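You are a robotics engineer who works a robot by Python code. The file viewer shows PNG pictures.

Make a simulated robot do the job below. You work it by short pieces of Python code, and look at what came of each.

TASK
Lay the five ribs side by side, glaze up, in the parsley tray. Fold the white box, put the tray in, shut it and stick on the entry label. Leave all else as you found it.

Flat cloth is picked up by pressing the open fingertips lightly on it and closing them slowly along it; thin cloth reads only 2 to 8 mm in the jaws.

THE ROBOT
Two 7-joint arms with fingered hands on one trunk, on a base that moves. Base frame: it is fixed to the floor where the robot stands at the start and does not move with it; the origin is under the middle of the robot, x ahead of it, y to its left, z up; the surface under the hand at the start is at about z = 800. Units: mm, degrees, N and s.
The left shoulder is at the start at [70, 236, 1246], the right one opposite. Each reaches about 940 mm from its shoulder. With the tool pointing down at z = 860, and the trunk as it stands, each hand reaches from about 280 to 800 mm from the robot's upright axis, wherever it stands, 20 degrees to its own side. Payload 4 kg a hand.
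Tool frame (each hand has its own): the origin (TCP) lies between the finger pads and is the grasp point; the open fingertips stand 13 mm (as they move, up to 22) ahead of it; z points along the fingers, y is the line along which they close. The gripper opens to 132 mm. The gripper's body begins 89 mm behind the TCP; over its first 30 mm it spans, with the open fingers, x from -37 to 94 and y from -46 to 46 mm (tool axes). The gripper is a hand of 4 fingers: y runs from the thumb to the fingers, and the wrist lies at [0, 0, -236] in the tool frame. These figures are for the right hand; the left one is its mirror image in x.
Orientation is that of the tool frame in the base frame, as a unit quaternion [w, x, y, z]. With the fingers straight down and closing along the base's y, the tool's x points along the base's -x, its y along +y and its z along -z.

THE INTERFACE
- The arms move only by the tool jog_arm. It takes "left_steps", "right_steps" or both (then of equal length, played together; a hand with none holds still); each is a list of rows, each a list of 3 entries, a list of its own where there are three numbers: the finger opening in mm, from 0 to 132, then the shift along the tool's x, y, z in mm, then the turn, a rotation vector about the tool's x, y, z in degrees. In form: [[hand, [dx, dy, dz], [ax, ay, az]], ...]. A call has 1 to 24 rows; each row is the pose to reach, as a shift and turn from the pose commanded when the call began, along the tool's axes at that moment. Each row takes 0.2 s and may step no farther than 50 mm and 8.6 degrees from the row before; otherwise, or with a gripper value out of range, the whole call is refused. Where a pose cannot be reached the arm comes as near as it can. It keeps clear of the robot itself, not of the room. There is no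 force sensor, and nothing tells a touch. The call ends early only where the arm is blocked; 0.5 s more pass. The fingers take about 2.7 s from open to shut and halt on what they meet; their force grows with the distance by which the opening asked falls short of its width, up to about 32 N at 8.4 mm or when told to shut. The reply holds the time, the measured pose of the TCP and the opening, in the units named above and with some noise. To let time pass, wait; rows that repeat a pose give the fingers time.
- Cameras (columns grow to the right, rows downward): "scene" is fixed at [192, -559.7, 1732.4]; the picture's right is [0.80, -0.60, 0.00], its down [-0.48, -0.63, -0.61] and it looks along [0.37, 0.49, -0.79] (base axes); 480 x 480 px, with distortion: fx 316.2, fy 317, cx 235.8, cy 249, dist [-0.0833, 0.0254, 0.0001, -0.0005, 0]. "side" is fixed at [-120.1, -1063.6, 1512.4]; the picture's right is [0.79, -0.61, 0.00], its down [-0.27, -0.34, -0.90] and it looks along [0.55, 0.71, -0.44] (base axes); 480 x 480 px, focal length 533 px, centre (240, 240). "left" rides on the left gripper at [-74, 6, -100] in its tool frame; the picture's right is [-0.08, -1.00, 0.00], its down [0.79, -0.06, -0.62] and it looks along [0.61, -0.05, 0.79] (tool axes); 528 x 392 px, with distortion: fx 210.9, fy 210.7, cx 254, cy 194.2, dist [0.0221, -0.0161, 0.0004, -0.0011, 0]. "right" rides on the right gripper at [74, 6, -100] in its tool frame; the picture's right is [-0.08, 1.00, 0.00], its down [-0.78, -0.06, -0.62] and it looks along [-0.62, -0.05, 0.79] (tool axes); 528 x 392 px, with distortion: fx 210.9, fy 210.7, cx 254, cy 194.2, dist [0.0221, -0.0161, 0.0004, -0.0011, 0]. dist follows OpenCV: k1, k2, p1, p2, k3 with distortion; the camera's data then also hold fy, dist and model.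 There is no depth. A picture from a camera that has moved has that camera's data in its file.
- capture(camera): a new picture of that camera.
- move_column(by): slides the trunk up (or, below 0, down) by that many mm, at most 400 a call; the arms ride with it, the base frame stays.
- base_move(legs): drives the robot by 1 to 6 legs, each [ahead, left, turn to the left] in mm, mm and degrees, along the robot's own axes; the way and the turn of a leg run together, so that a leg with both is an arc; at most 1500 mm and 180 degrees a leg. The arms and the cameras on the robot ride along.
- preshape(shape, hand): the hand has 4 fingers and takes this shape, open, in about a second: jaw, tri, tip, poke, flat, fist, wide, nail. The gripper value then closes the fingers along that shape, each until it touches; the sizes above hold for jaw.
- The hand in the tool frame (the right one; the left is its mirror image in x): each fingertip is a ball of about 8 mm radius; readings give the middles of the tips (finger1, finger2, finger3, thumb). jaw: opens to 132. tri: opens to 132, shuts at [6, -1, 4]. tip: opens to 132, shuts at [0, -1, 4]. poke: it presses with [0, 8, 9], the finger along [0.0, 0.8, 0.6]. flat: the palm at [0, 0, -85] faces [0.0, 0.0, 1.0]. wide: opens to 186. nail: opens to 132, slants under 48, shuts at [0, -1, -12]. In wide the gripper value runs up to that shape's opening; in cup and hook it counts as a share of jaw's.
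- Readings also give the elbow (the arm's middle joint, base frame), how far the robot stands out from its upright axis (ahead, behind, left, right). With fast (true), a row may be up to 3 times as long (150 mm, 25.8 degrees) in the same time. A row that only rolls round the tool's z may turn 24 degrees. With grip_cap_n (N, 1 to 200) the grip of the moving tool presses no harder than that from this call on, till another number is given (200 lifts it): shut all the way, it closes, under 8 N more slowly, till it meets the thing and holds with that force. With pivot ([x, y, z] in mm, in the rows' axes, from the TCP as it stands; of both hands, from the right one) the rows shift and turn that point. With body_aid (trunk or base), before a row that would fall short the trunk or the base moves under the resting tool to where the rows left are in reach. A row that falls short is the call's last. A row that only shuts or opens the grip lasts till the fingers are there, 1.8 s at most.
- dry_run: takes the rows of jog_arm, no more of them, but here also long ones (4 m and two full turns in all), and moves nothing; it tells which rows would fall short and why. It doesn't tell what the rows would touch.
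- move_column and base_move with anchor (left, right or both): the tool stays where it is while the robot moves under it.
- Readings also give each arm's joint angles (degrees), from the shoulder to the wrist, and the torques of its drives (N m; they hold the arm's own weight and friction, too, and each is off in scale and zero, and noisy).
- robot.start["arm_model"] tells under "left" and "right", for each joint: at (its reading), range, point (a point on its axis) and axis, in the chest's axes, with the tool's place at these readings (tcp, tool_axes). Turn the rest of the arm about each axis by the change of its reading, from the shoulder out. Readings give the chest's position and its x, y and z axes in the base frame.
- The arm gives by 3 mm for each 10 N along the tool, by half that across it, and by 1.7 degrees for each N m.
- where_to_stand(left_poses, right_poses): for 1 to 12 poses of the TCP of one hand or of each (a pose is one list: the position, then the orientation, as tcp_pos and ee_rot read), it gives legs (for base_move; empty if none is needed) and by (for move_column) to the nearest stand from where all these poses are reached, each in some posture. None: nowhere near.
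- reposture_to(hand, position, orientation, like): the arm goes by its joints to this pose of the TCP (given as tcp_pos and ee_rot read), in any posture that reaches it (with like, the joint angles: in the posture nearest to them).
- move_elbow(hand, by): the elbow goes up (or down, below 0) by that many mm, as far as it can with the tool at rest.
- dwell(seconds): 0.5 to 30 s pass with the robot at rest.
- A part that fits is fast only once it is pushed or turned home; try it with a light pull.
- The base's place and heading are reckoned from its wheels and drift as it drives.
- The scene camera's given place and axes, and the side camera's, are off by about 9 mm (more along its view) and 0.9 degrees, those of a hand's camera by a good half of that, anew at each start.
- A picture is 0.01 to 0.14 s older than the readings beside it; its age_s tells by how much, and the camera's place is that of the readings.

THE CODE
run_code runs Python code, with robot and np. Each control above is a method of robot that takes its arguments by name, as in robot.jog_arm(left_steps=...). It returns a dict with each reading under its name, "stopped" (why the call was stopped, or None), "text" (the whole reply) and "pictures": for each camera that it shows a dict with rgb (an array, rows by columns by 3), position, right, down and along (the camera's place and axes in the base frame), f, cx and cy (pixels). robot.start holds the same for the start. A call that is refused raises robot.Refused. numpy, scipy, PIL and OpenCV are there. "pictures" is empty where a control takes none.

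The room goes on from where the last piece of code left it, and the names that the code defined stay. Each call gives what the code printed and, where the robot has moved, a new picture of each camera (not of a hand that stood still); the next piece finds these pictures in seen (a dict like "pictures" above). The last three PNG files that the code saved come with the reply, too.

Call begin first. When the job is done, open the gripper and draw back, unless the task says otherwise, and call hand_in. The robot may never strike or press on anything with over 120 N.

Request:
begin()

```text
The code runs in /workdir/runs/start0.
time: 0.0
left_tcp_pos: [393.9, 115.9, 1083.2]
left_ee_rot: [-0.001, 0.0, 1.0, 0.001]
left_opening: 132.0
left_shape: jaw
left_fingertips: [[-23.8, 74.3, 5.4], [0.2, 74.6, 4.2], [22.6, 73.8, 4.9], [0.1, -76.5, 4.8]]
left_joint angles: [126.5, 32.9, -101.2, 128.0, -78.0, 29.4, -84.8]
left_joint torques: [15.97, -0.53, 7.31, -4.13, -0.16, -0.09, -0.08]
left_elbow: [322.2, 398.3, 1425.5]
right_tcp_pos: [350.4, -549.2, 1044.6]
right_ee_rot: [-0.001, 0.0, 1.0, 0.001]
right_opening: 131.8
right_shape: jaw
right_fingertips: [[23.6, 74.1, 4.5], [0.8, 73.9, 4.6], [-23.5, 74.1, 4.8], [-0.1, -74.2, 3.8]]
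right_joint angles: [9.9, 124.9, -21.6, 113.9, -66.4, 27.3, 19.9]
right_joint torques: [6.8, 14.46, 7.04, -3.37, 0.02, 0.03, 0.05]
right_elbow: [65.9, -527.0, 1437.8]
trunk travel left (down, up): [-725.0, 215.0]
robot x, y, heading: [0.8, 0.1, -0.0]
stands out: [494.0, 288.0, 466.0, 636.0]
chest position: [2.9, -1.4, 1244.1]
chest axes: [[1.0, 0.0, -0.0024], [0.0, 1.0, 0.0012], [0.0024, -0.0012, 1.0]]
at 0 s; pictures: scene, right, left, side
```

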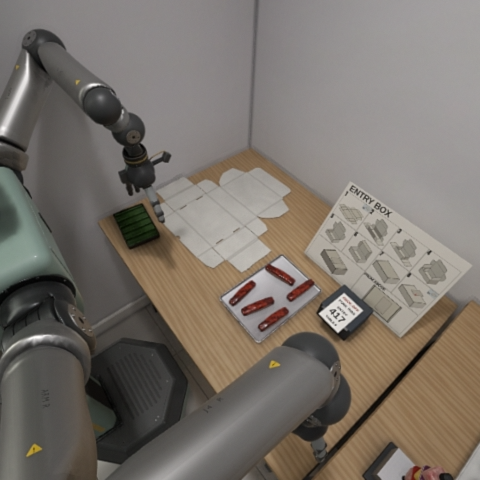

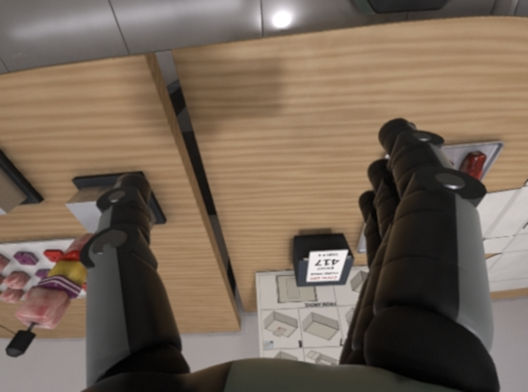

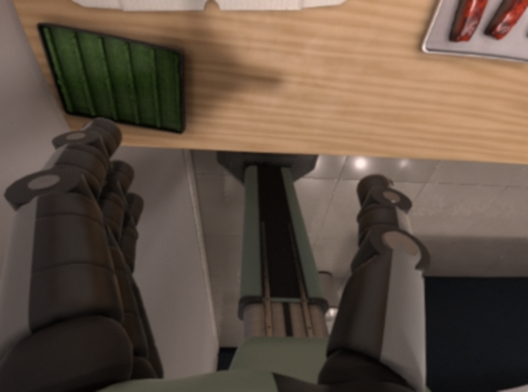

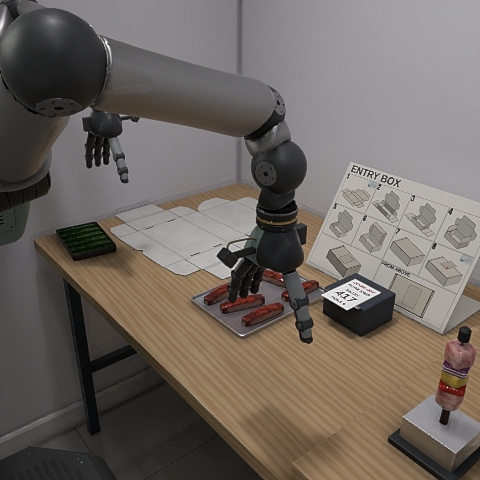

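```python
import numpy as np, cv2, json, time
from PIL import Image
from scipy.spatial.transform import Rotation as Rot
print(robot.start.keys())
for k,v in robot.start['pictures'].items():
    print(k,{a:(b if a!='rgb' else b.shape) for a,b in v.items()})
print(robot.start['arm_model'])
def crop(p,x0,y0,x1,y1,s,name):
    im=p['rgb'] if isinstance(p,dict) else p
    c=np.ascontiguousarray(im[y0:y1,x0:x1])
    c=cv2.resize(c,None,fx=s,fy=s,interpolation=cv2.INTER_CUBIC)
    Image.fromarray(c).save(name)
P0=robot.start['pictures']
crop(P0['scene'],90,140,330,360,4,'a.png')
crop(P0['scene'],290,170,480,350,5,'b.png')
crop(P0['side'],300,150,480,340,5,'c.png')
print([m for m in dir(robot) if not m.startswith('_')])
```

```text
dict_keys(['stopped', 'text', 'time', 'left_tcp_pos', 'left_ee_rot', 'left_opening', 'left_shape', 'left_fingertips', 'left_joint angles', 'left_joint torques', 'left_elbow', 'right_tcp_pos', 'right_ee_rot', 'right_opening', 'right_shape', 'right_fingertips', 'right_joint angles', 'right_joint torques', 'right_elbow', 'trunk travel left (down, up)', 'robot x, y, heading', 'stands out', 'chest position', 'chest axes', 'pictures', 'arm_model'])
scene {'position': array([ 192. , -559.7, 1732.4]), 'right': array([ 0.7969, -0.6041,  0.    ]), 'down': array([-0.4792, -0.6322, -0.6089]), 'along': array([ 0.3678,  0.4852, -0.7933]), 'f': 316.2, 'cx': 235.8, 'cy': 249.0, 'fy': 317.0, 'dist': array([-0.0833,  0.0254,  0.0001, -0.0005,  0.    ]), 'model': 'radial', 'age_s': 0.045, 'rgb': (480, 480, 3)}
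right {'position': array([ 277.6, -545.3, 1143.2]), 'right': array([7.500e-02, 9.972e-01, 5.000e-04]), 'down': array([ 0.7858, -0.0595,  0.6156]), 'along': array([ 0.614 , -0.0457, -0.788 ]), 'f': 210.9, 'cx': 254.0, 'cy': 194.2, 'fy': 210.7, 'dist': array([ 0.0221, -0.0161,  0.0004, -0.0011,  0.    ]), 'model': 'radial', 'age_s': 0.02, 'rgb': (392, 528, 3)}
left {'position': array([ 467.9,  122.2, 1183.7]), 'right': array([ 7.640e-02, -9.971e-01, -8.000e-04]), 'down': array([-0.7847, -0.0607,  0.617 ]), 'along': array([-0.6152, -0.0465, -0.787 ]), 'f': 210.9, 'cx': 254.0, 'cy': 194.2, 'fy': 210.7, 'dist': array([ 0.0221, -0.0161,  0.0004, -0.0011,  0.    ]), 'model': 'radial', 'age_s': 0.042, 'rgb': (392, 528, 3)}
side {'position': array([ -120.1, -1063.6,  1512.4]), 'right': array([ 0.7888, -0.6147,  0.    ]), 'down': array([-0.2682, -0.3442, -0.8998]), 'along': array([ 0.5531,  0.7097, -0.4364]), 'f': 532.6, 'cx': 240.0, 'cy': 240.0, 'age_s': 0.037, 'rgb': (480, 480, 3)}
{'left': {'at': [126.47, 32.9, -101.21, 127.98, -78.01, 29.39, -84.79], 'range': [[-66.0, 170.0], [-23.0, 147.0], [-147.0, 147.0], [2.0, 144.0], [-84.0, 84.0], [-115.0, 115.0], [-172.0, 172.0]], 'point': [[67.0, 163.8, 0.2], [67.0, 237.0, 0.1], [137.2, 293.7, 52.3], [318.2, 400.1, 178.9], [349.2, 122.0, 144.2], [387.8, 118.4, 75.9], [388.0, 118.3, 20.9]], 'axis': [[0.0, -1.0, 0.0012], [-0.5963, 0.001, 0.8028], [-0.6741, -0.5437, -0.5], [0.5001, 0.1622, -0.8506], [-0.8658, 0.0781, -0.4942], [0.0905, 0.9959, -0.0012], [-0.0039, 0.0015, 1.0]], 'slides': [False, False, False, False, False, False, False], 'tcp': [388.7, 118.1, -160.4], 'tool_axes': [[-1.0, -0.0004, -0.0039], [-0.0004, 1.0, -0.0015], [0.0039, -0.0015, -1.0]]}, 'right': {'at': [9.86, 124.88, -21.64, 113.93, -66.36, 27.28, 19.95], 'range': [[-66.0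, 170.0], [-23.0, 147.0], [-147.0, 147.0], [2.0, 144.0], [-84.0, 84.0], [-115.0, 115.0], [-172.0, 172.0]], 'point': [[67.0, -160.7, 0.6], [67.0, -234.0, 0.7], [56.6, -319.4, 59.5], [62.9, -525.3, 192.4], [331.5, -512.4, 107.9], [344.0, -546.3, 38.2], [344.2, -546.4, -16.8]], 'axis': [[0.0, -1.0, 0.0012], [-0.9848, -0.0002, -0.1737], [-0.0993, -0.8196, 0.5642], [0.2307, 0.5326, 0.8143], [0.3018, -0.8348, 0.4605], [0.9399, 0.3414, 0.0029], [0.0035, -0.0013, -1.0]], 'slides': [False, False, False, False, False, False, False], 'tcp': [344.9, -546.6, -198.1], 'tool_axes': [[-1.0, -0.0002, -0.0035], [-0.0002, 1.0, -0.0013], [0.0035, -0.0013, -1.0]]}}
['Refused', 'start']
at 0 s; pictures: a.png, b.png, c.png
```

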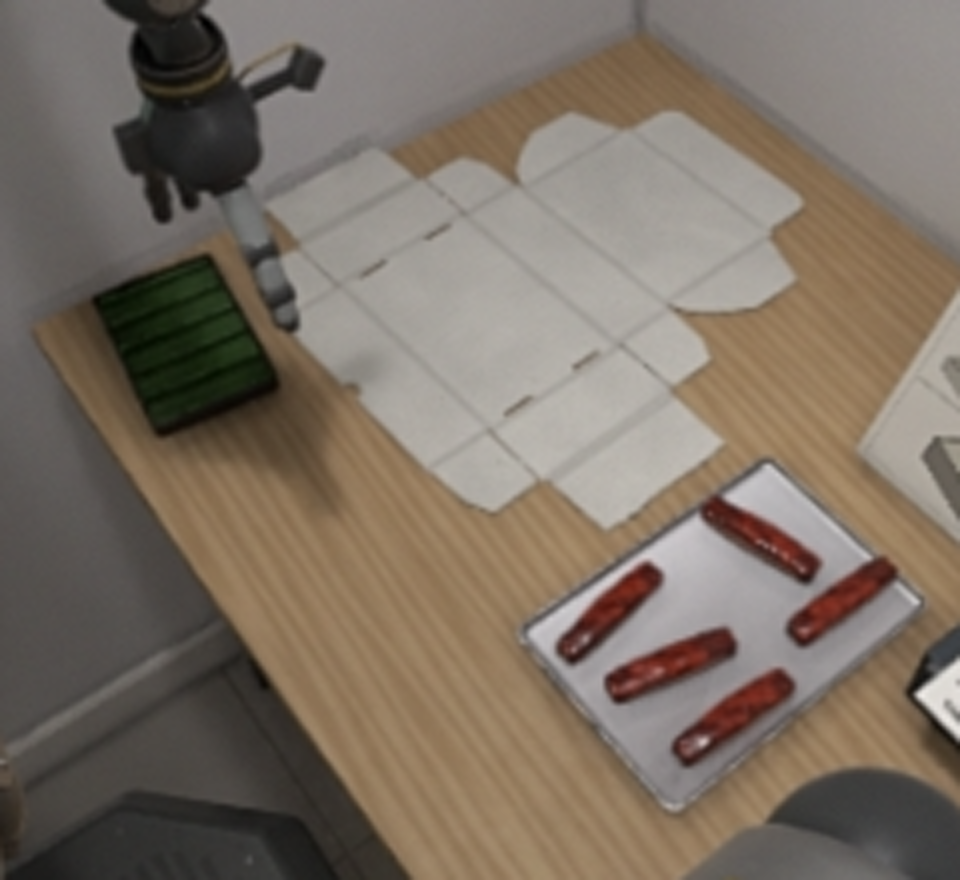

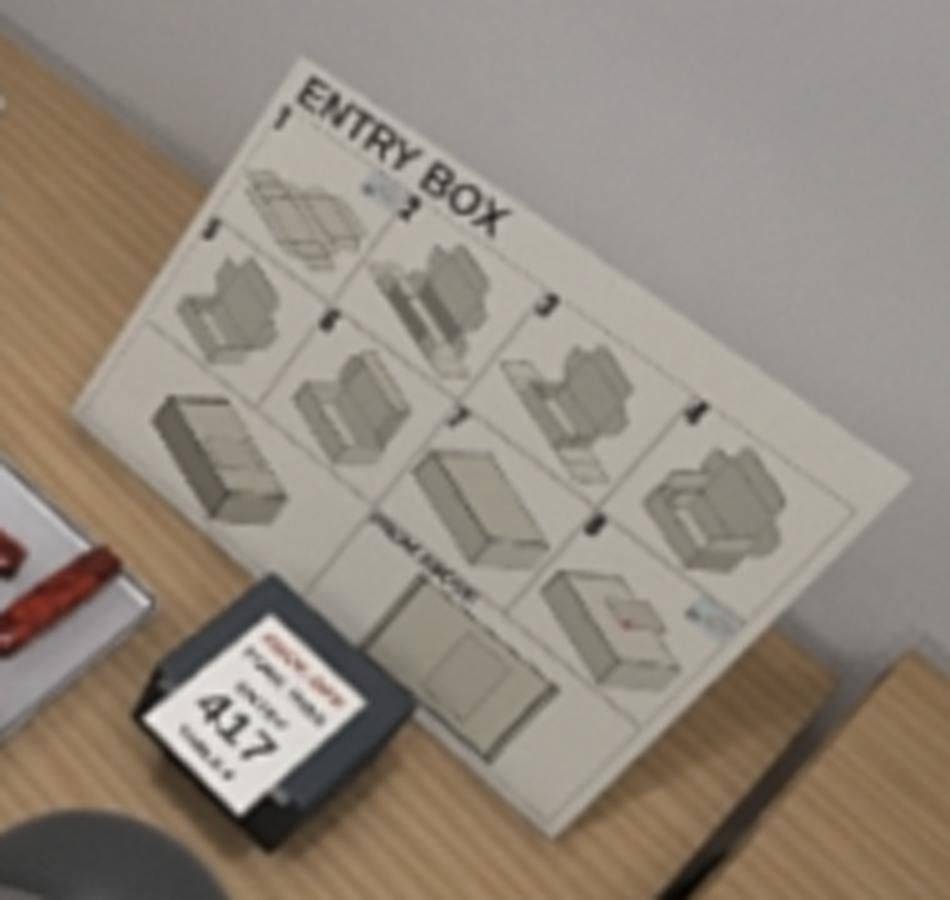

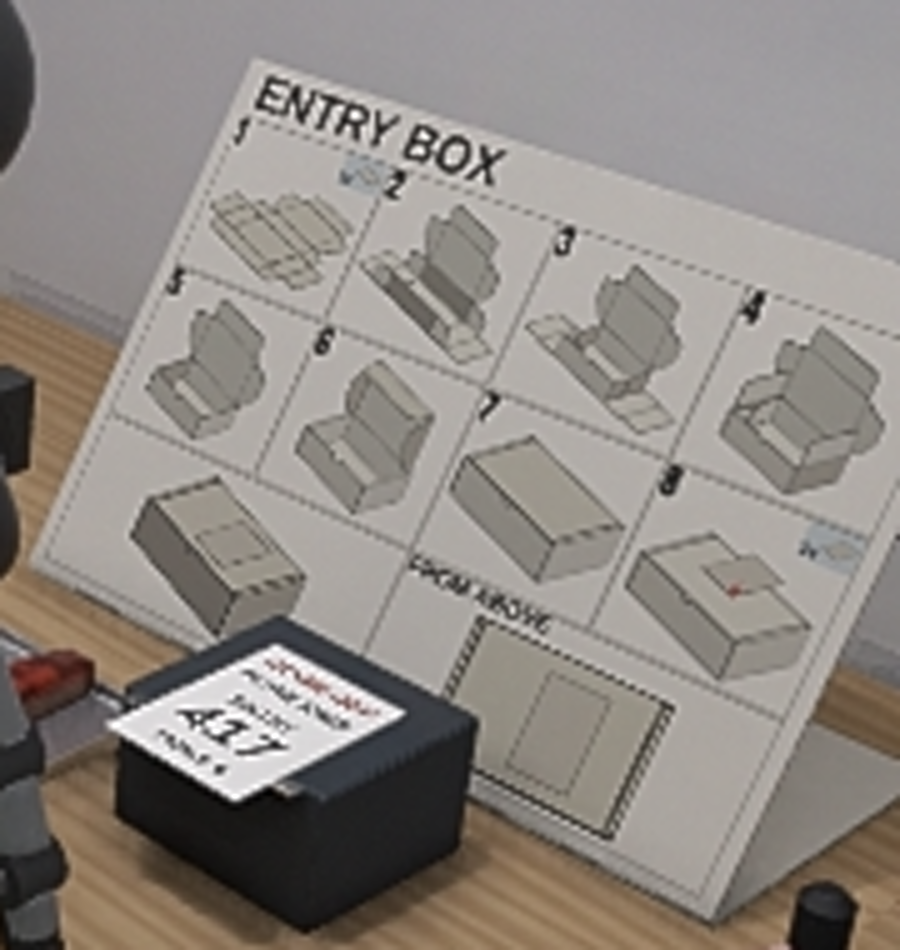

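```python
def cam_K(p):
    return np.array([[p['f'],0,p['cx']],[0,p.get('fy',p['f']),p['cy']],[0,0,1.]]), np.array(p.get('dist',np.zeros(5)),float)
def cam_R(p): return np.array([p['right'],p['down'],p['along']],float)
def proj(p,X):
    X=np.asarray(X,float); sh=X.shape[:-1]
    Xc=(X.reshape(-1,3)-p['position'])@cam_R(p).T
    K,d=cam_K(p)
    z=np.maximum(Xc[:,2],1e-3)
    x=Xc[:,0]/z;y=Xc[:,1]/z;r2=x*x+y*y
    r2c=np.minimum(r2,3.0)
    f=1+d[0]*r2c+d[1]*r2c**2
    xd=x*f+2*d[2]*x*y+d[3]*(r2c+2*x*x); yd=y*f+d[2]*(r2c+2*y*y)+2*d[3]*x*y
    uv=np.stack([K[0,0]*xd+K[0,2],K[1,1]*yd+K[1,2]],-1)
    uv[Xc[:,2]<1]=-1e4
    return uv.reshape(*sh,2)
def ray(p,uv):
    K,d=cam_K(p)
    n=cv2.undistortPointsIter(np.array(uv,float).reshape(-1,1,2),K,d,None,None,(cv2.TERM_CRITERIA_COUNT,30,0)).reshape(-1,2)
    v=np.c_[n,np.ones(len(n))]@cam_R(p)
    return v/np.linalg.norm(v,axis=1,keepdims=True)
def onz(p,uv,z):
    v=ray(p,uv); t=(z-p['position'][2])/v[:,2]
    return p['position']+v*t[:,None]
def tri(obs):
    A=np.zeros((3,3));b=np.zeros(3)
    for p,uv in obs:
        v=ray(p,uv)[0];M=np.eye(3)-np.outer(v,v);A+=M;b+=M@p['position']
    X=np.linalg.solve(A,b)
    return X,[np.round(proj(p,X)-np.array(uv),1) for p,uv in obs]
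def ortho(p,x0,x1,y0,y1,z,s,name=None,grid=50):
    # picture: up = +x, left = +y
    xs=x1-(np.arange(int((x1-x0)*s))+.5)/s; ys=y1-(np.arange(int((y1-y0)*s))+.5)/s
    X,Y=np.meshgrid(xs,ys,indexing='ij')
    uv=proj(p,np.stack([X,Y,np.full_like(X,z)],-1)).astype(np.float32)
    im=cv2.remap(p['rgb'],uv[...,0],uv[...,1],cv2.INTER_CUBIC)
    if grid:
        ov=im.copy()
        for x in np.arange(np.ceil(x0/grid)*grid,x1,grid):
            r=int((x1-x)*s);cv2.line(ov,(0,r),(im.shape[1],r),(0,255,255),1)
        for y in np.arange(np.ceil(y0/grid)*grid,y1,grid):
            c=int((y1-y)*s);cv2.line(ov,(c,0),(c,im.shape[0]),(0,255,255),1)
        im=cv2.addWeighted(ov,.3,im,.7,0)
        for x in np.arange(np.ceil(x0/grid)*grid,x1,grid):
            cv2.putText(im,str(int(x)),(2,int((x1-x)*s)-2),0,.4,(255,255,0),1)
        for y in np.arange(np.ceil(y0/grid)*grid,y1,grid):
            cv2.putText(im,str(int(y)),(int((y1-y)*s)+2,12),0,.4,(255,255,0),1)
    if name: Image.fromarray(im).save(name)
    return im
ortho(P0['scene'],250,1050,-600,550,800,1,'a.png')
ortho(P0['side'],250,1050,-600,550,800,1,'b.png')
```

```text
at 0 s; pictures: a.png, b.png
```

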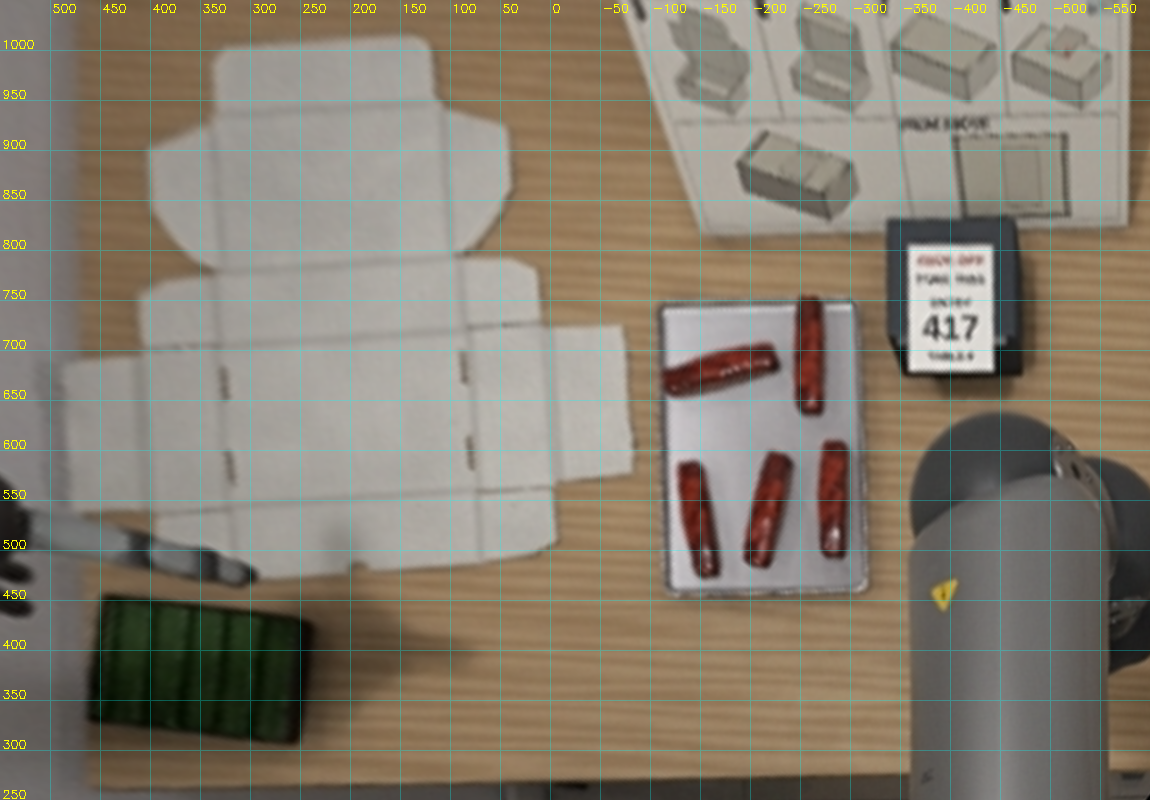

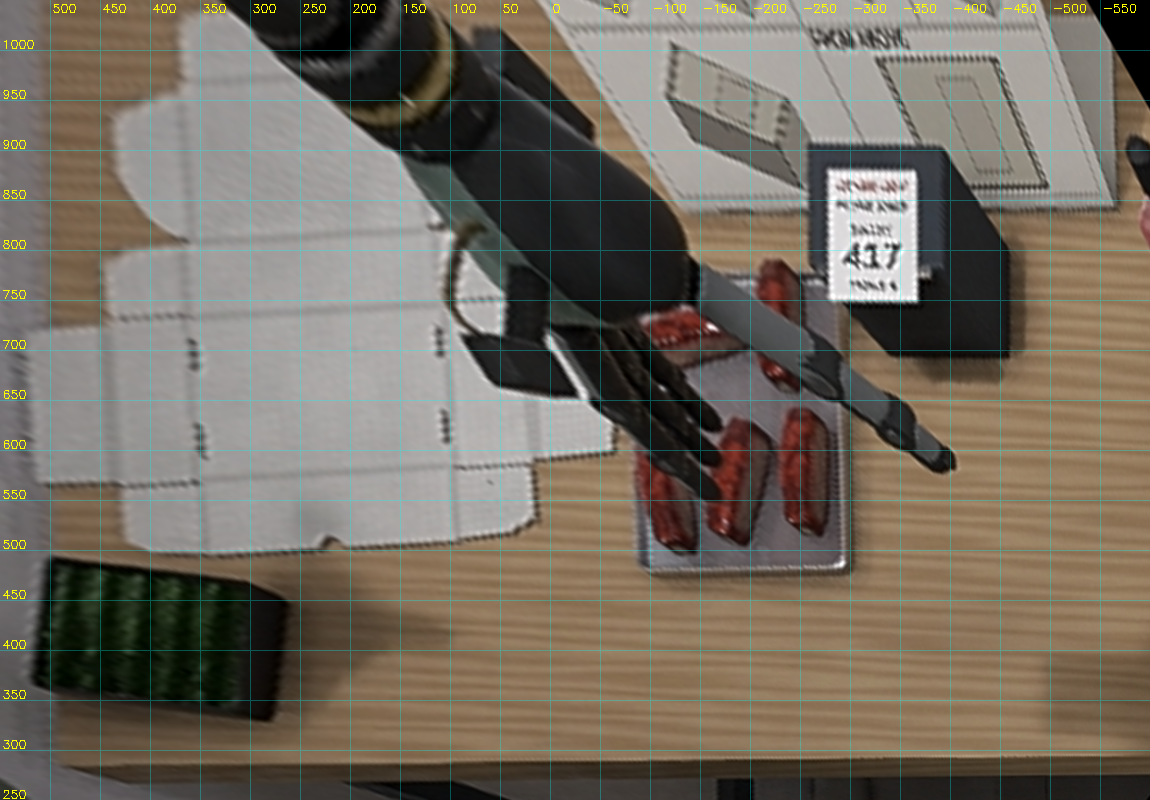

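```python
def q2R(q): return Rot.from_quat([q[1],q[2],q[3],q[0]]).as_matrix()
def R2q(R):
    q=Rot.from_matrix(R).as_quat(); return [float(q[3]),float(q[0]),float(q[1]),float(q[2])]
def Rx(a): return Rot.from_euler('x',a,degrees=True).as_matrix()
def Ry(a): return Rot.from_euler('y',a,degrees=True).as_matrix()
def Rz(a): return Rot.from_euler('z',a,degrees=True).as_matrix()
DOWN=np.diag([-1.,1,-1])
def A(*a): return np.array(a,float)
S={'last':robot.start}
cmd={h:[np.array(robot.start[h+'_tcp_pos'],float),DOWN.copy(),132.] for h in ('left','right')}
def meas(h,r=None):
    r=r or S['last']; return np.array(r[h+'_tcp_pos'],float),q2R(r[h+'_ee_rot'])
def sync(h):
    p,R=meas(h); cmd[h][0]=p; cmd[h][1]=R
def angle(Ra,Rb): return np.degrees(np.linalg.norm(Rot.from_matrix(Ra.T@Rb).as_rotvec()))
def status(h):
    r=S['last'];p,R=meas(h)
    print(h,'t',r['time'],'pos',p.round(1),'err',(p-cmd[h][0]).round(1),'rot err',np.degrees(Rot.from_matrix(R@cmd[h][1].T).as_rotvec()).round(1),'open',r[h+'_opening'],'J',r[h+'_joint angles'],'elbow',r[h+'_elbow'])
def interp(start,wps,step=30,astep=7):
    out=[];p0,R0,o0=start
    for w in wps:
        p1=p0 if w[0] is None else np.array(w[0],float); R1=R0 if len(w)<2 or w[1] is None else w[1]; o1=o0 if len(w)<3 or w[2] is None else w[2]
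        rv=Rot.from_matrix(R0.T@R1).as_rotvec()
        n=max(1,int(np.ceil(max(np.linalg.norm(p1-p0)/step,np.degrees(np.linalg.norm(rv))/astep)-1e-9)))
        for i in range(1,n+1):
            out.append((p0+(p1-p0)*i/n,R0@Rot.from_rotvec(rv*i/n).as_matrix(),o1))
        p0,R0,o0=p1,R1,o1
    return out
def torows(h,poses):
    p0,R0,_=cmd[h]
    return [[float(o),[float(v) for v in R0.T@(p-p0)],[float(v) for v in np.degrees(Rot.from_matrix(R0.T@R).as_rotvec())]] for p,R,o in poses]
def play(paths,quiet=False,**kw):
    n=max(len(v) for v in paths.values())
    paths={h:list(v)+[v[-1]]*(n-len(v)) for h,v in paths.items()}
    for i in range(0,n,24):
        args={h+'_steps':torows(h,v[i:i+24]) for h,v in paths.items()}
        r=robot.jog_arm(**args,**kw); S['last']=r
        for h,v in paths.items(): cmd[h]=list(v[i:i+24][-1])
        if r['stopped']:
            print('STOPPED',r['stopped']); print(r['text'][:600])
            for h in paths: status(h); sync(h)
            raise RuntimeError('stopped')
    if not quiet:
        for h in paths: status(h)
    return r
def go(h,*wps,step=30,astep=7,**kw): return play({h:interp(cmd[h],wps,step,astep)},**kw)
def dry(h,*wps):
    r=robot.dry_run(**{h+'_steps':torows(h,interp(cmd[h],wps,1e4,60))}); print(r['text'][:900]); return r
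def cap(c):
    r=robot.capture(camera=c); return r['pictures'][c]
def save(p,name,s=2,flip=False):
    im=p['rgb'] if isinstance(p,dict) else p
    if flip: im=im[::-1,::-1]
    Image.fromarray(cv2.resize(np.ascontiguousarray(im),None,fx=s,fy=s,interpolation=cv2.INTER_CUBIC)).save(name)
# table height from two fixed cameras
def pix_from_ortho(p,x,y): return proj(p,A(x,y,800))
for a,b in [((722,-72),(745,-50)),((578,-83),(598,-65)),((485,190),(512,218)),((457,-116),(480,-92))]:
    print(tri([(P0['scene'],pix_from_ortho(P0['scene'],*a)),(P0['side'],pix_from_ortho(P0['side'],*b))]))
dry('right',(A(560,-330,1120),Ry(-20)@DOWN))
```

```text
(array([709.1406549 , -87.66446735, 827.09274352]), [array([ 0.8, -0.1]), array([-1. ,  0.2])])
(array([570.94729767, -96.98201318, 823.83356693]), [array([ 1. , -0.1]), array([-1.3,  0.1])])
(array([478.04508861, 159.5891512 , 834.26950298]), [array([ 1.3, -0. ]), array([-1.7, -0.1])])
(array([ 450.97767849, -132.64650338,  831.06794741]), [array([ 1. , -0.1]), array([-1.4,  0.1])])
every row is in reach
right fingertips at the last pose, as now bent (base frame): [[538.0, -255.0, 1108.0], [560.0, -255.0, 1116.0], [582.0, -255.0, 1124.0], [560.0, -404.0, 1117.0]]
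at 0 s; pictures: scene, side
```

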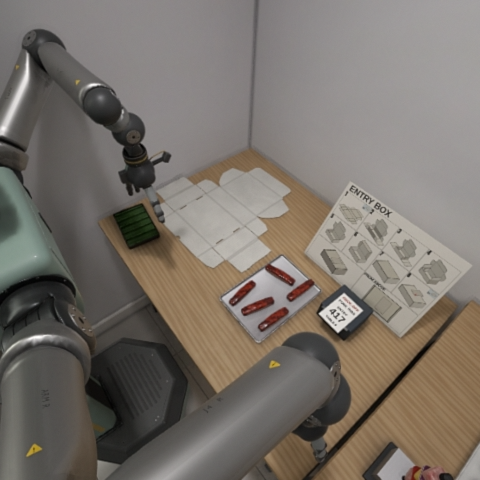

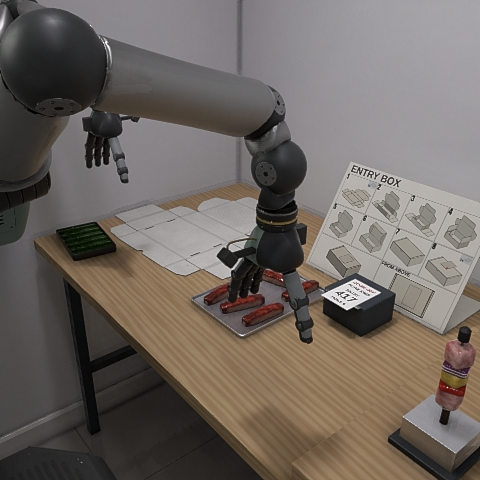

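```python
go('right',(A(450,-400,1100),DOWN),(A(680,-370,1070),Ry(-5)@DOWN))
pr1=cap('right'); save(pr1,'a.png',2,True)
```

```text
right t 4.3 pos [ 663.2 -371.7 1072.4] err [-16.8  -1.7   2.4] rot err [0.1 0.3 0. ] open 131.8 J [-62.2, 146.0, 58.0, 60.3, -83.2, 25.5, 22.5] elbow [345.0, -408.6, 1372.2]
at 4 s; pictures: scene, right, side, a.png
```

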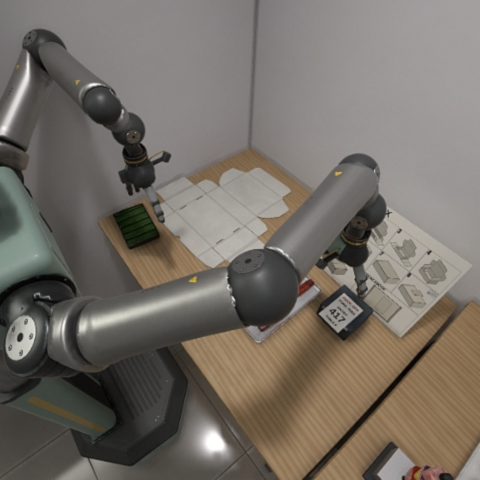

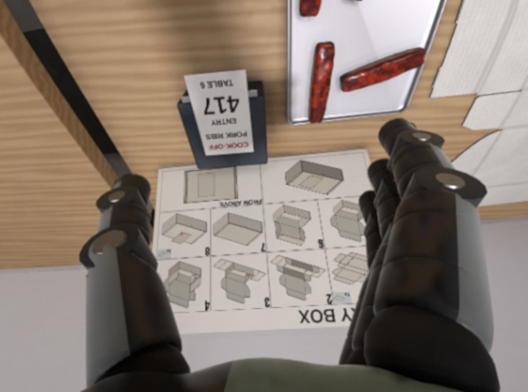

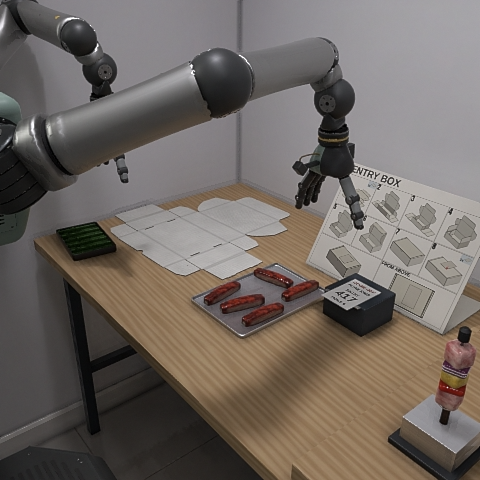

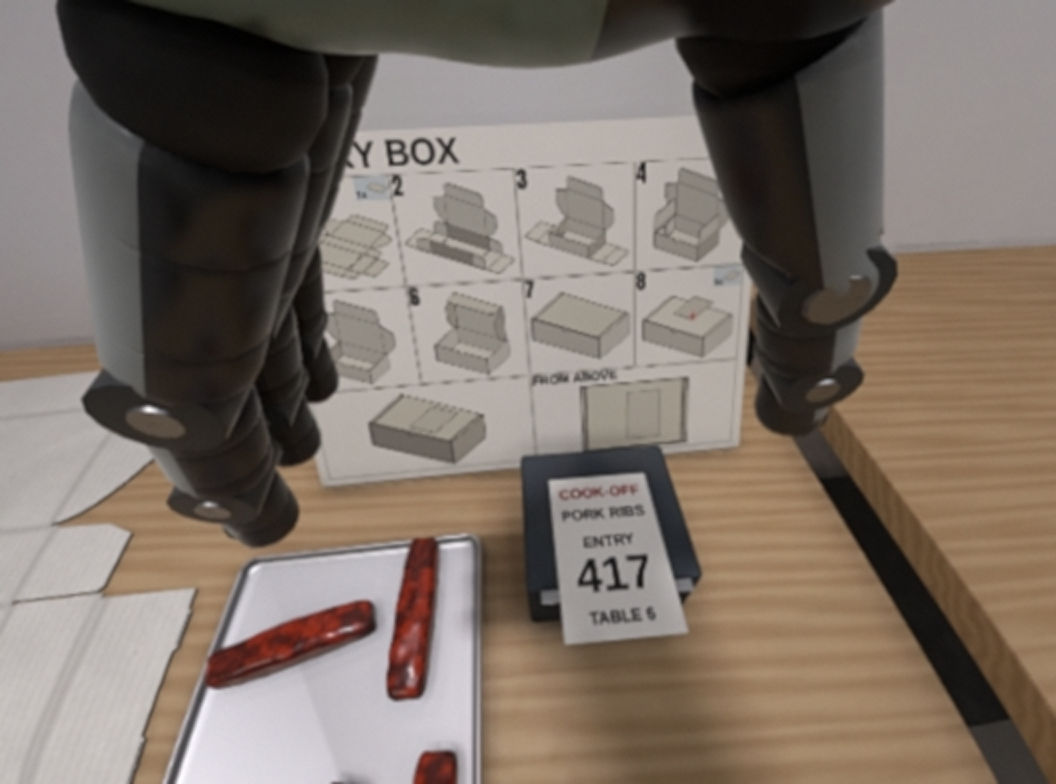

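```python
print(S['last']['text'])
crop(pr1['rgb'][::-1,::-1],155,55,385,245,5,'a.png')
r=robot.dry_run(right_steps=[[132,[0,0,0],[0,0,0]]]);print(r['text'])
```

```text
time: 4.3
left_tcp_pos: [394.0, 116.4, 1083.3]
left_ee_rot: [-0.001, 0.0, 1.0, 0.001]
left_opening: 132.0
left_shape: jaw
left_fingertips: [[-23.8, 74.3, 5.4], [0.2, 74.6, 4.2], [22.6, 73.8, 4.9], [0.1, -76.5, 4.8]]
left_joint angles: [126.6, 32.8, -101.1, 128.1, -78.1, 29.5, -84.6]
left_joint torques: [15.98, -0.53, 6.96, -4.43, -0.15, -0.11, -0.15]
left_elbow: [323.0, 396.4, 1426.6]
right_tcp_pos: [663.2, -371.7, 1072.4]
right_ee_rot: [0.041, 0.0, 0.999, 0.001]
right_opening: 131.8
right_shape: jaw
right_fingertips: [[23.6, 74.1, 4.5], [0.8, 73.9, 4.6], [-23.5, 74.1, 4.8], [-0.1, -74.2, 3.8]]
right_joint angles: [-62.2, 146.0, 58.0, 60.3, -83.2, 25.5, 22.5]
right_joint torques: [21.83, 3.63, 6.1, -2.58, 0.06, 0.09, 0.07]
right_elbow: [345.0, -408.6, 1372.2]
right hand out of reach, approached as far as the arm can: row 15 (row 15: joint 2, 5 at its end (1 is at the shoulder); short by 16.0 mm and 0.0 degrees)
right joints allow a turn about the tool's z of: [150.0, -190.0]
trunk travel left (down, up): [-725.0, 215.0]
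robot x, y, heading: [0.8, 0.1, -0.0]
stands out: [699.0, 288.0, 467.0, 488.0]
chest position: [4.8, -0.6, 1245.9]
chest axes: [[1.0, 0.0, -0.0036], [0.0, 1.0, 0.0005], [0.0036, -0.0005, 1.0]]
every row is in reach
right fingertips at the last pose, as now bent (base frame): [[640.0, -297.0, 1066.0], [663.0, -297.0, 1068.0], [685.0, -297.0, 1070.0], [663.0, -446.0, 1068.0]]
at 4 s; pictures: scene, side, a.png
```

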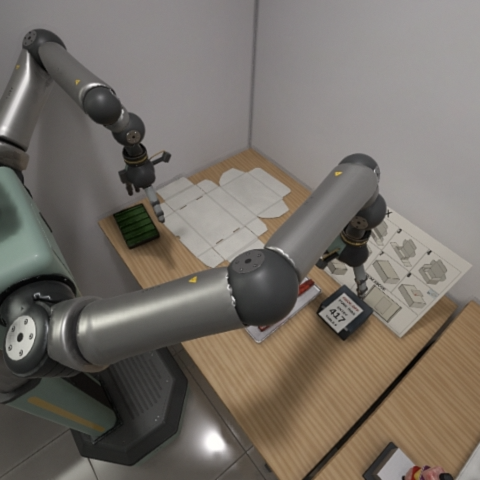

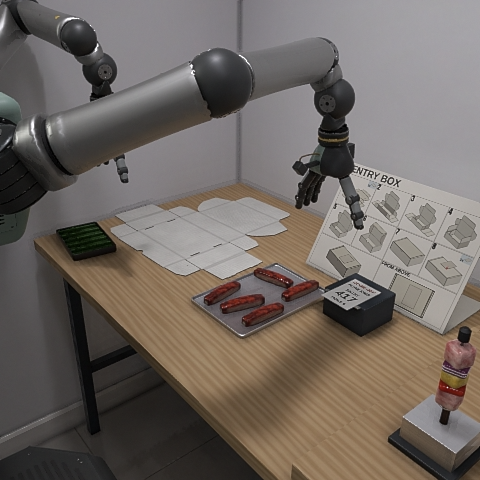

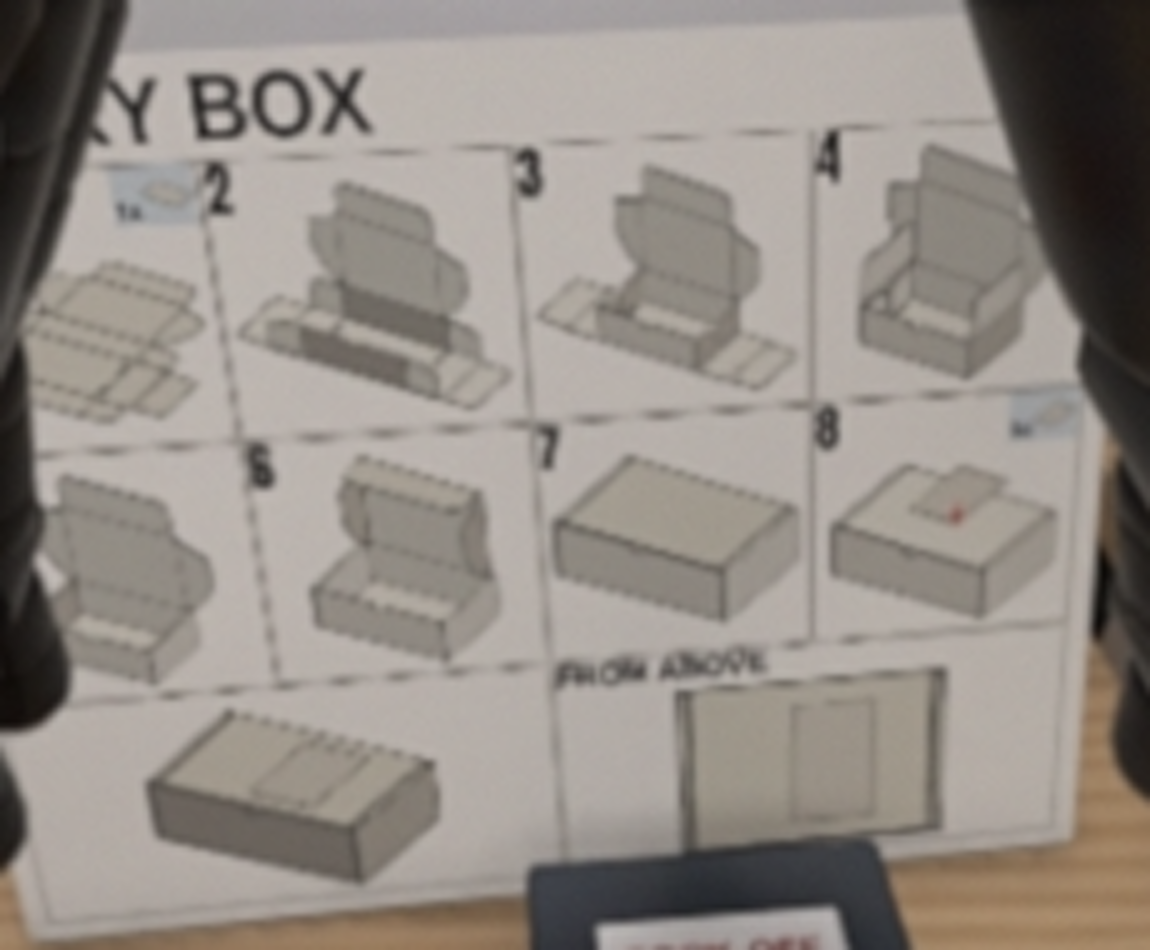

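```python
def play(paths,quiet=False,**kw):
    n=max(len(v) for v in paths.values())
    paths={h:list(v)+[v[-1]]*(n-len(v)) for h,v in paths.items()}
    for i in range(0,n,24):
        args={h+'_steps':torows(h,v[i:i+24]) for h,v in paths.items()}
        r=robot.jog_arm(**args,**kw); S['last']=r
        for h,v in paths.items(): cmd[h]=list(v[i:i+24][-1])
        ex=extra(r)
        if ex: print('NOTE',ex)
        if r['stopped'] or 'out of reach' in r['text'] or 'short by' in r['text']:
            print('STOPPED',r['stopped'])
            for h in paths: status(h); sync(h)
            raise RuntimeError('stopped')
    if not quiet:
        for h in paths: status(h)
    return r
def extra(r):
    return [l for l in r['text'].split('\n') if not l.startswith(('time','left_','right_','trunk travel','robot x','stands out','chest ')) and 'joints allow a turn' not in l and l.strip()]
sync('right')
AM=robot.start['arm_model']
def fk(h,J,chest=None):
    m=AM[h]; R=np.eye(3); t=np.zeros(3); pts=[]; axs=[]
    for i in range(7):
        p=R@np.array(m['point'][i])+t; a=R@np.array(m['axis'][i]); a/=np.linalg.norm(a); pts.append(p); axs.append(a)
        Q=Rot.from_rotvec(a*np.radians(J[i]-m['at'][i])).as_matrix()
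        R=Q@R; t=Q@(t-p)+p
    tcp=R@np.array(m['tcp'])+t; Rt=R@np.array(m['tool_axes']).T
    if chest is None: chest=(np.array(S['last']['chest position']),np.array(S['last']['chest axes']).T)
    c,C=chest
    return C@tcp+c,C@Rt,np.array(pts)@C.T+c,np.array(axs)@C.T
for h in cmd:
    p,R,pts,_=fk(h,S['last'][h+'_joint angles']); print(p.round(1),meas(h)[0],angle(R,meas(h)[1]),pts.round(0))
def ik(h,p,R,J0=None,chest=None,margin=2,iters=150):
    J=np.array(J0 if J0 is not None else S['last'][h+'_joint angles'],float); rg=np.array(AM[h]['range']); lo=rg[:,0]+margin;hi=rg[:,1]-margin
    for it in range(iters):
        p1,R1,pts,ax=fk(h,J,chest)
        e=np.r_[(p-p1)/200,Rot.from_matrix(R@R1.T).as_rotvec()]
        if np.linalg.norm(e)<1e-3: break
        Jm=np.array([np.r_[np.cross(ax[i],p1-pts[i])/200,ax[i]] for i in range(7)]).T
        act=np.ones(7,bool)
        for k in range(4):
            Ja=Jm*act; d=np.degrees(Ja.T@np.linalg.solve(Ja@Ja.T+1e-3*np.eye(6),e))
            bad=act&(((J<=lo)&(d<0))|((J>=hi)&(d>0)))
            if not bad.any(): break
            act&=~bad
        d*=min(1,12/max(1e-9,np.abs(d).max())); J=np.clip(J+d,lo,hi)
    return J,np.linalg.norm(e),pts
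go('right',(A(560,-220,1030),Ry(20)@DOWN))
pr2=cap('right'); save(pr2,'a.png',2,True)
```

```text
[ 392.1  117.5 1084.9] [ 394.   116.4 1083.3] 0.20459439346882122 [[  72.  163. 1246.]
 [  72.  236. 1246.]
 [ 142.  293. 1298.]
 [ 323.  399. 1425.]
 [ 353.  121. 1390.]
 [ 392.  117. 1321.]
 [ 392.  117. 1266.]]
[ 661.  -370.4 1075.2] [ 663.2 -371.7 1072.4] 0.31625204874194224 [[  72. -161. 1246.]
 [  72. -235. 1246.]
 [ 148. -293. 1287.]
 [ 348. -407. 1373.]
 [ 621. -339. 1380.]
 [ 640. -370. 1311.]
 [ 645. -370. 1256.]]
NOTE ['right hand out of reach, approached as far as the arm can: row 1 (row 1: joint 2, 5 at its end (1 is at the shoulder); short by 8.0 mm and 2.0 degrees)']
STOPPED None
right t 4.9 pos [ 650.1 -357.2 1067.1] err [  90.1 -137.2   37.1] rot err [  0.3 -23.1  -0.2] open 131.8 J [-62.1, 146.0, 58.7, 63.3, -84.3, 25.8, 25.0] elbow [346.1, -409.2, 1373.6]
Traceback (most recent call last):
  File "code6", line 49, in <module>
    go('right',(A(560,-220,1030),Ry(20)@DOWN))
    ~~^^^^^^^^^^^^^^^^^^^^^^^^^^^^^^^^^^^^^^^^
  File "code3", line 47, in go
    def go(h,*wps,step=30,astep=7,**kw): return play({h:interp(cmd[h],wps,step,astep)},**kw)
                                                ~~~~^^^^^^^^^^^^^^^^^^^^^^^^^^^^^^^^^^^^^^^^
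  File "code6", line 14, in play
    raise RuntimeError('stopped')
RuntimeError: stopped
at 5 s; pictures: scene, right, side
```

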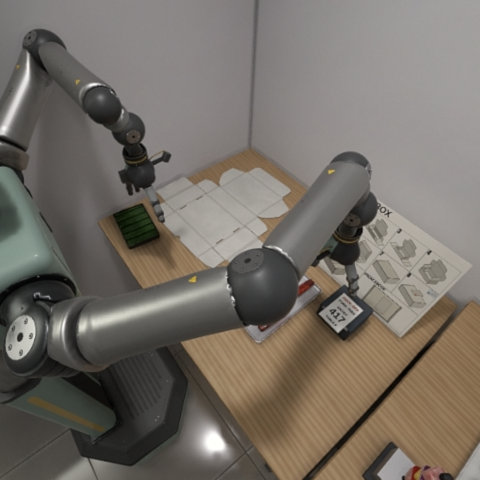

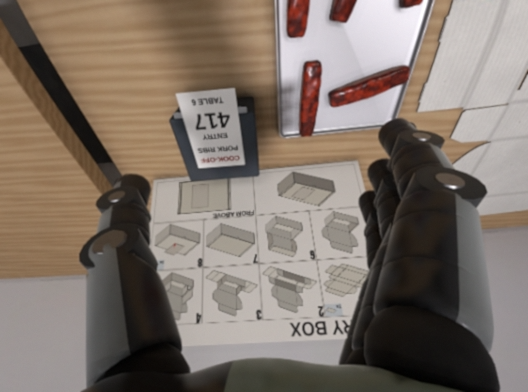

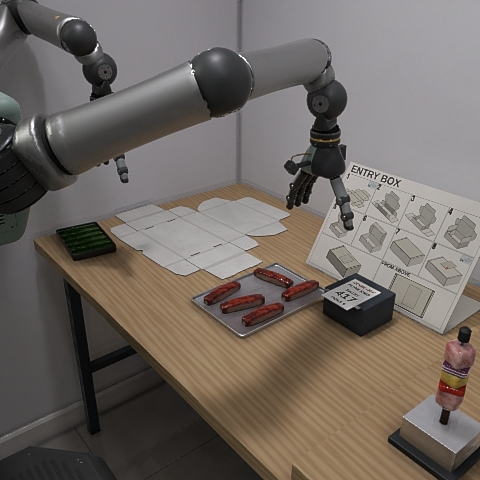

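```python
def column(by,**kw):
    r=robot.move_column(by=by,**kw); S['last']=r; print(extra(r),r['stopped'],r['chest position'],r['trunk travel left (down, up)'])
    for h in cmd: sync(h)
column(130)
go('right',(A(520,-220,1030),DOWN))
pr2=cap('right'); save(pr2,'a.png',2,True)
go('right',(A(480,-150,1000),Ry(15)@DOWN))
pr3=cap('right'); save(pr3,'b.png',2,True)
```

```text
[] None [4.5, -0.5, 1376.0] [-855.0, 85.0]
right t 9.8 pos [ 517.6 -220.  1030. ] err [-2.4  0.   0. ] rot err [-0.1 -0.1  0.2] open 131.8 J [-66.7, 145.0, 50.0, 106.3, -60.1, 10.8, 67.2] elbow [353.9, -415.3, 1480.8]
NOTE ['right hand out of reach, approached as far as the arm can: row 1 (row 1: joint 1, 2 at its end (1 is at the shoulder); short by 19.0 mm and 4.0 degrees)']
STOPPED None
right t 10.4 pos [ 512.5 -212.9 1028.9] err [ 32.5 -62.9  28.9] rot err [ -0.1 -13.5   0.4] open 131.8 J [-67.3, 146.0, 50.3, 105.8, -60.4, 12.3, 67.7] elbow [354.2, -407.7, 1477.5]
Traceback (most recent call last):
  File "code7", line 8, in <module>
    go('right',(A(480,-150,1000),Ry(15)@DOWN))
    ~~^^^^^^^^^^^^^^^^^^^^^^^^^^^^^^^^^^^^^^^^
  File "code3", line 47, in go
    def go(h,*wps,step=30,astep=7,**kw): return play({h:interp(cmd[h],wps,step,astep)},**kw)
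                                                ~~~~^^^^^^^^^^^^^^^^^^^^^^^^^^^^^^^^^^^^^^^^
  File "code6", line 14, in play
    raise RuntimeError('stopped')
RuntimeError: stopped
at 10 s; pictures: scene, right, left, side, a.png
```

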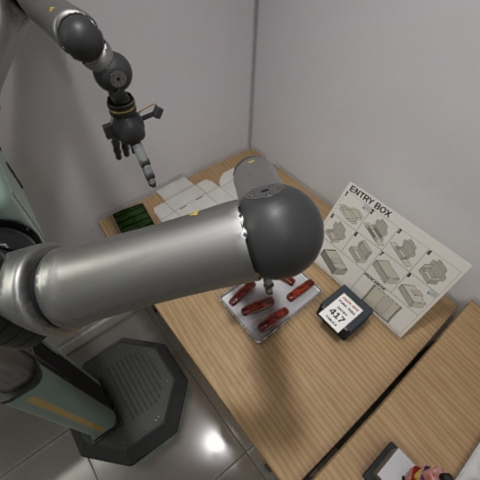

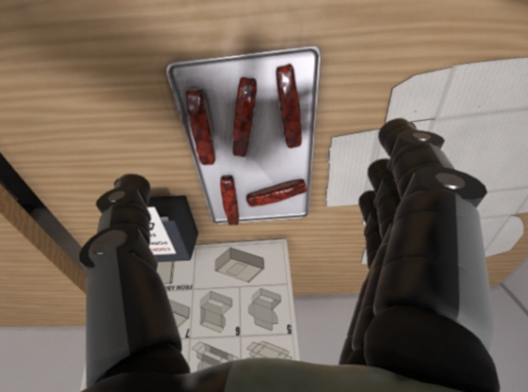

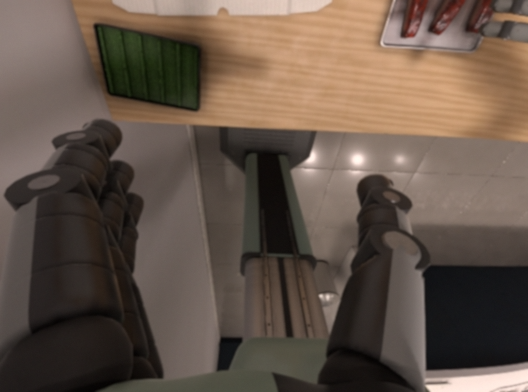

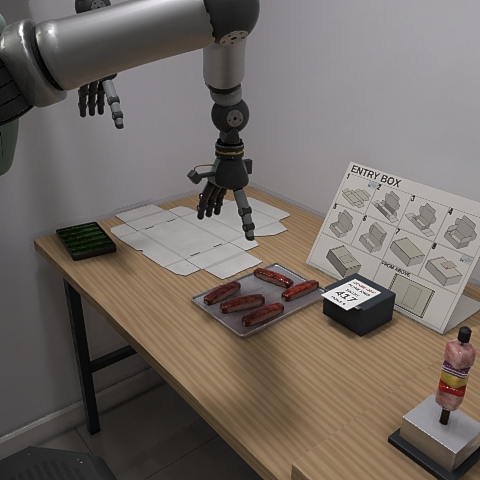

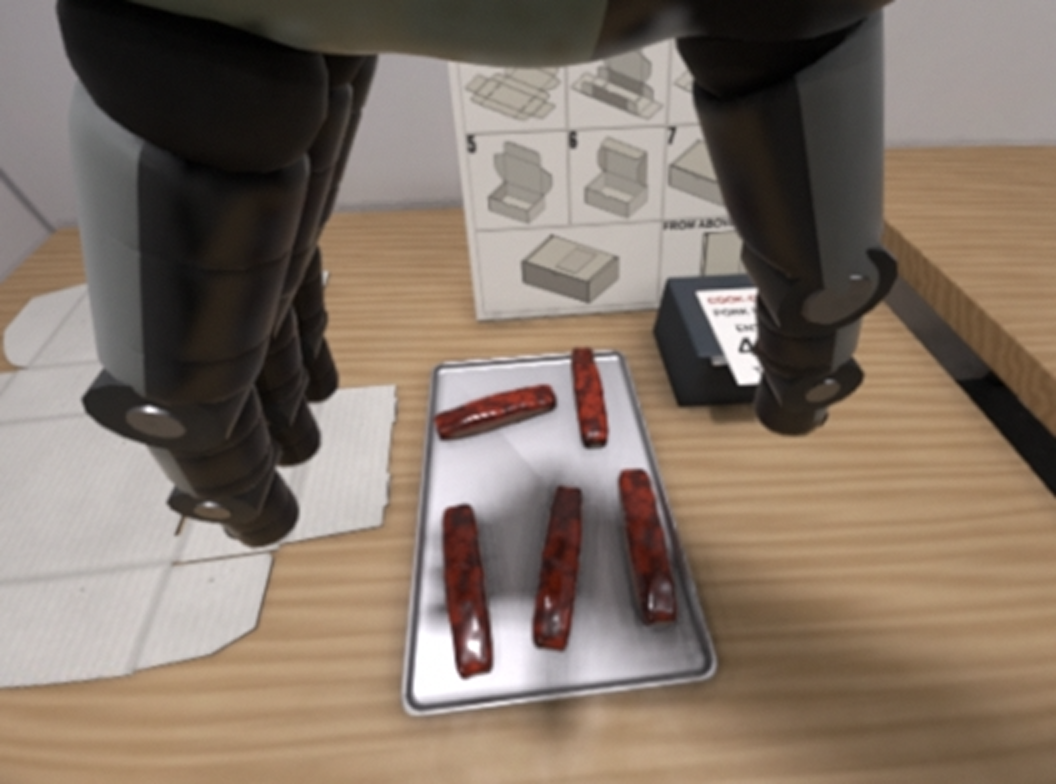

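```python
pl1=seen['left']
go('right',(A(430,-400,1120),DOWN))
J,e,pts=ik('right',A(450,-300,1120),DOWN,[80,50,-90,100,-60,20,0]); print(J.round(0),e,pts.round(0))
def repost(h,p,R,like=None):
    kw={} if like is None else {'like':[float(v) for v in like]}
    r=robot.reposture_to(hand=h,position=[float(v) for v in p],orientation=R2q(R),**kw); S['last']=r
    cmd[h][0]=np.array(p,float);cmd[h][1]=R; print(extra(r),r['stopped']); status(h)
repost('right',A(450,-300,1120),DOWN,J)
```

```text
right t 12.5 pos [ 425.5 -401.2 1117.4] err [-4.5 -1.2 -2.6] rot err [ 0.3 -0.   0.1] open 131.8 J [-31.1, 117.3, 26.2, 119.6, -71.2, 16.3, 45.6] elbow [183.8, -537.9, 1507.2]
[ 119.   57. -116.  120.  -82.   13.   60.] 1.2350894820916666e-05 [[  71. -161. 1374.]
 [  71. -234. 1374.]
 [ 120. -322. 1402.]
 [ 262. -512. 1465.]
 [ 435. -291. 1433.]
 [ 450. -300. 1356.]
 [ 450. -300. 1301.]]
[] None
right t 19.5 pos [ 450.4 -299.9 1120.5] err [0.4 0.1 0.5] rot err [ 0.2 -0.3  0.2] open 131.8 J [121.4, 57.2, -117.9, 121.0, -80.4, 13.3, 60.7] elbow [257.4, -512.5, 1472.4]
at 20 s; pictures: scene, right, side
```

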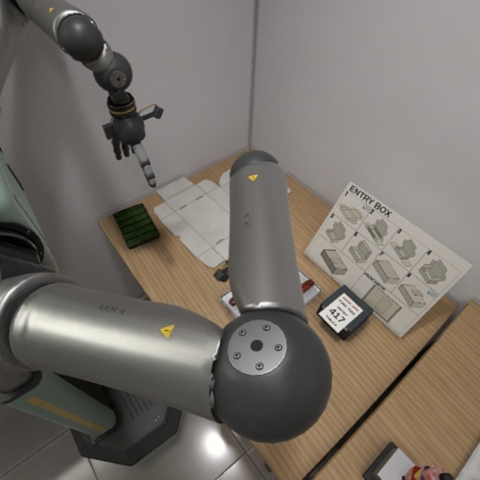

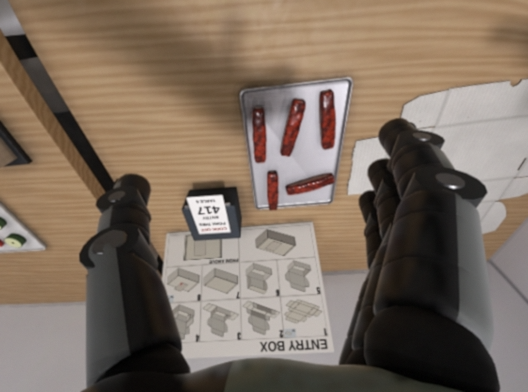

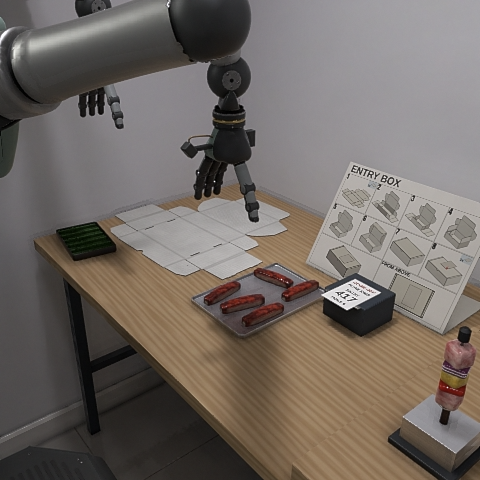

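```python
V={'left':[],'right':[]}
def shot(h,name=None,flip=False,s=2):
    p=cap(h); p['tcp']=cmd[h][0].copy(); p['Rt']=cmd[h][1].copy(); V[h].append(p)
    if name: save(p,name,s,flip)
    return p
shot('right')
go('left',(A(600,200,1080),DOWN)); shot('left','a.png')
go('left',(A(560,300,1000),DOWN)); shot('left','b.png')
go('left',(A(600,120,1030),Rz(-60)@DOWN)); shot('left','c.png')
```

```text
left t 22.5 pos [ 599.9  201.7 1081.9] err [-0.1  1.7  1.9] rot err [ 0.1 -0.2 -0.1] open 132.0 J [113.6, 26.4, -126.2, 87.0, -65.7, 21.8, -121.4] elbow [377.4, 367.0, 1485.6]
NOTE ['stopped in row 4 (left hand): the arm was blocked; the commanded pose is now the measured one']
STOPPED stopped in row 4 (left hand): the arm was blocked; the commanded pose is now the measured one
left t 23.8 pos [ 579.5  252.1 1040.9] err [ 19.5 -47.9  40.9] rot err [ 0.2 -0.2 -0.1] open 132.1 J [109.5, 34.8, -126.0, 91.2, -64.9, 15.0, -125.3] elbow [360.2, 410.8, 1458.9]
Traceback (most recent call last):
  File "code9", line 9, in <module>
    go('left',(A(560,300,1000),DOWN)); shot('left','b.png')
    ~~^^^^^^^^^^^^^^^^^^^^^^^^^^^^^^^
  File "code3", line 47, in go
    def go(h,*wps,step=30,astep=7,**kw): return play({h:interp(cmd[h],wps,step,astep)},**kw)
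                                                ~~~~^^^^^^^^^^^^^^^^^^^^^^^^^^^^^^^^^^^^^^^^
  File "code6", line 14, in play
    raise RuntimeError('stopped')
RuntimeError: stopped
at 24 s; pictures: scene, left, side, a.png
```

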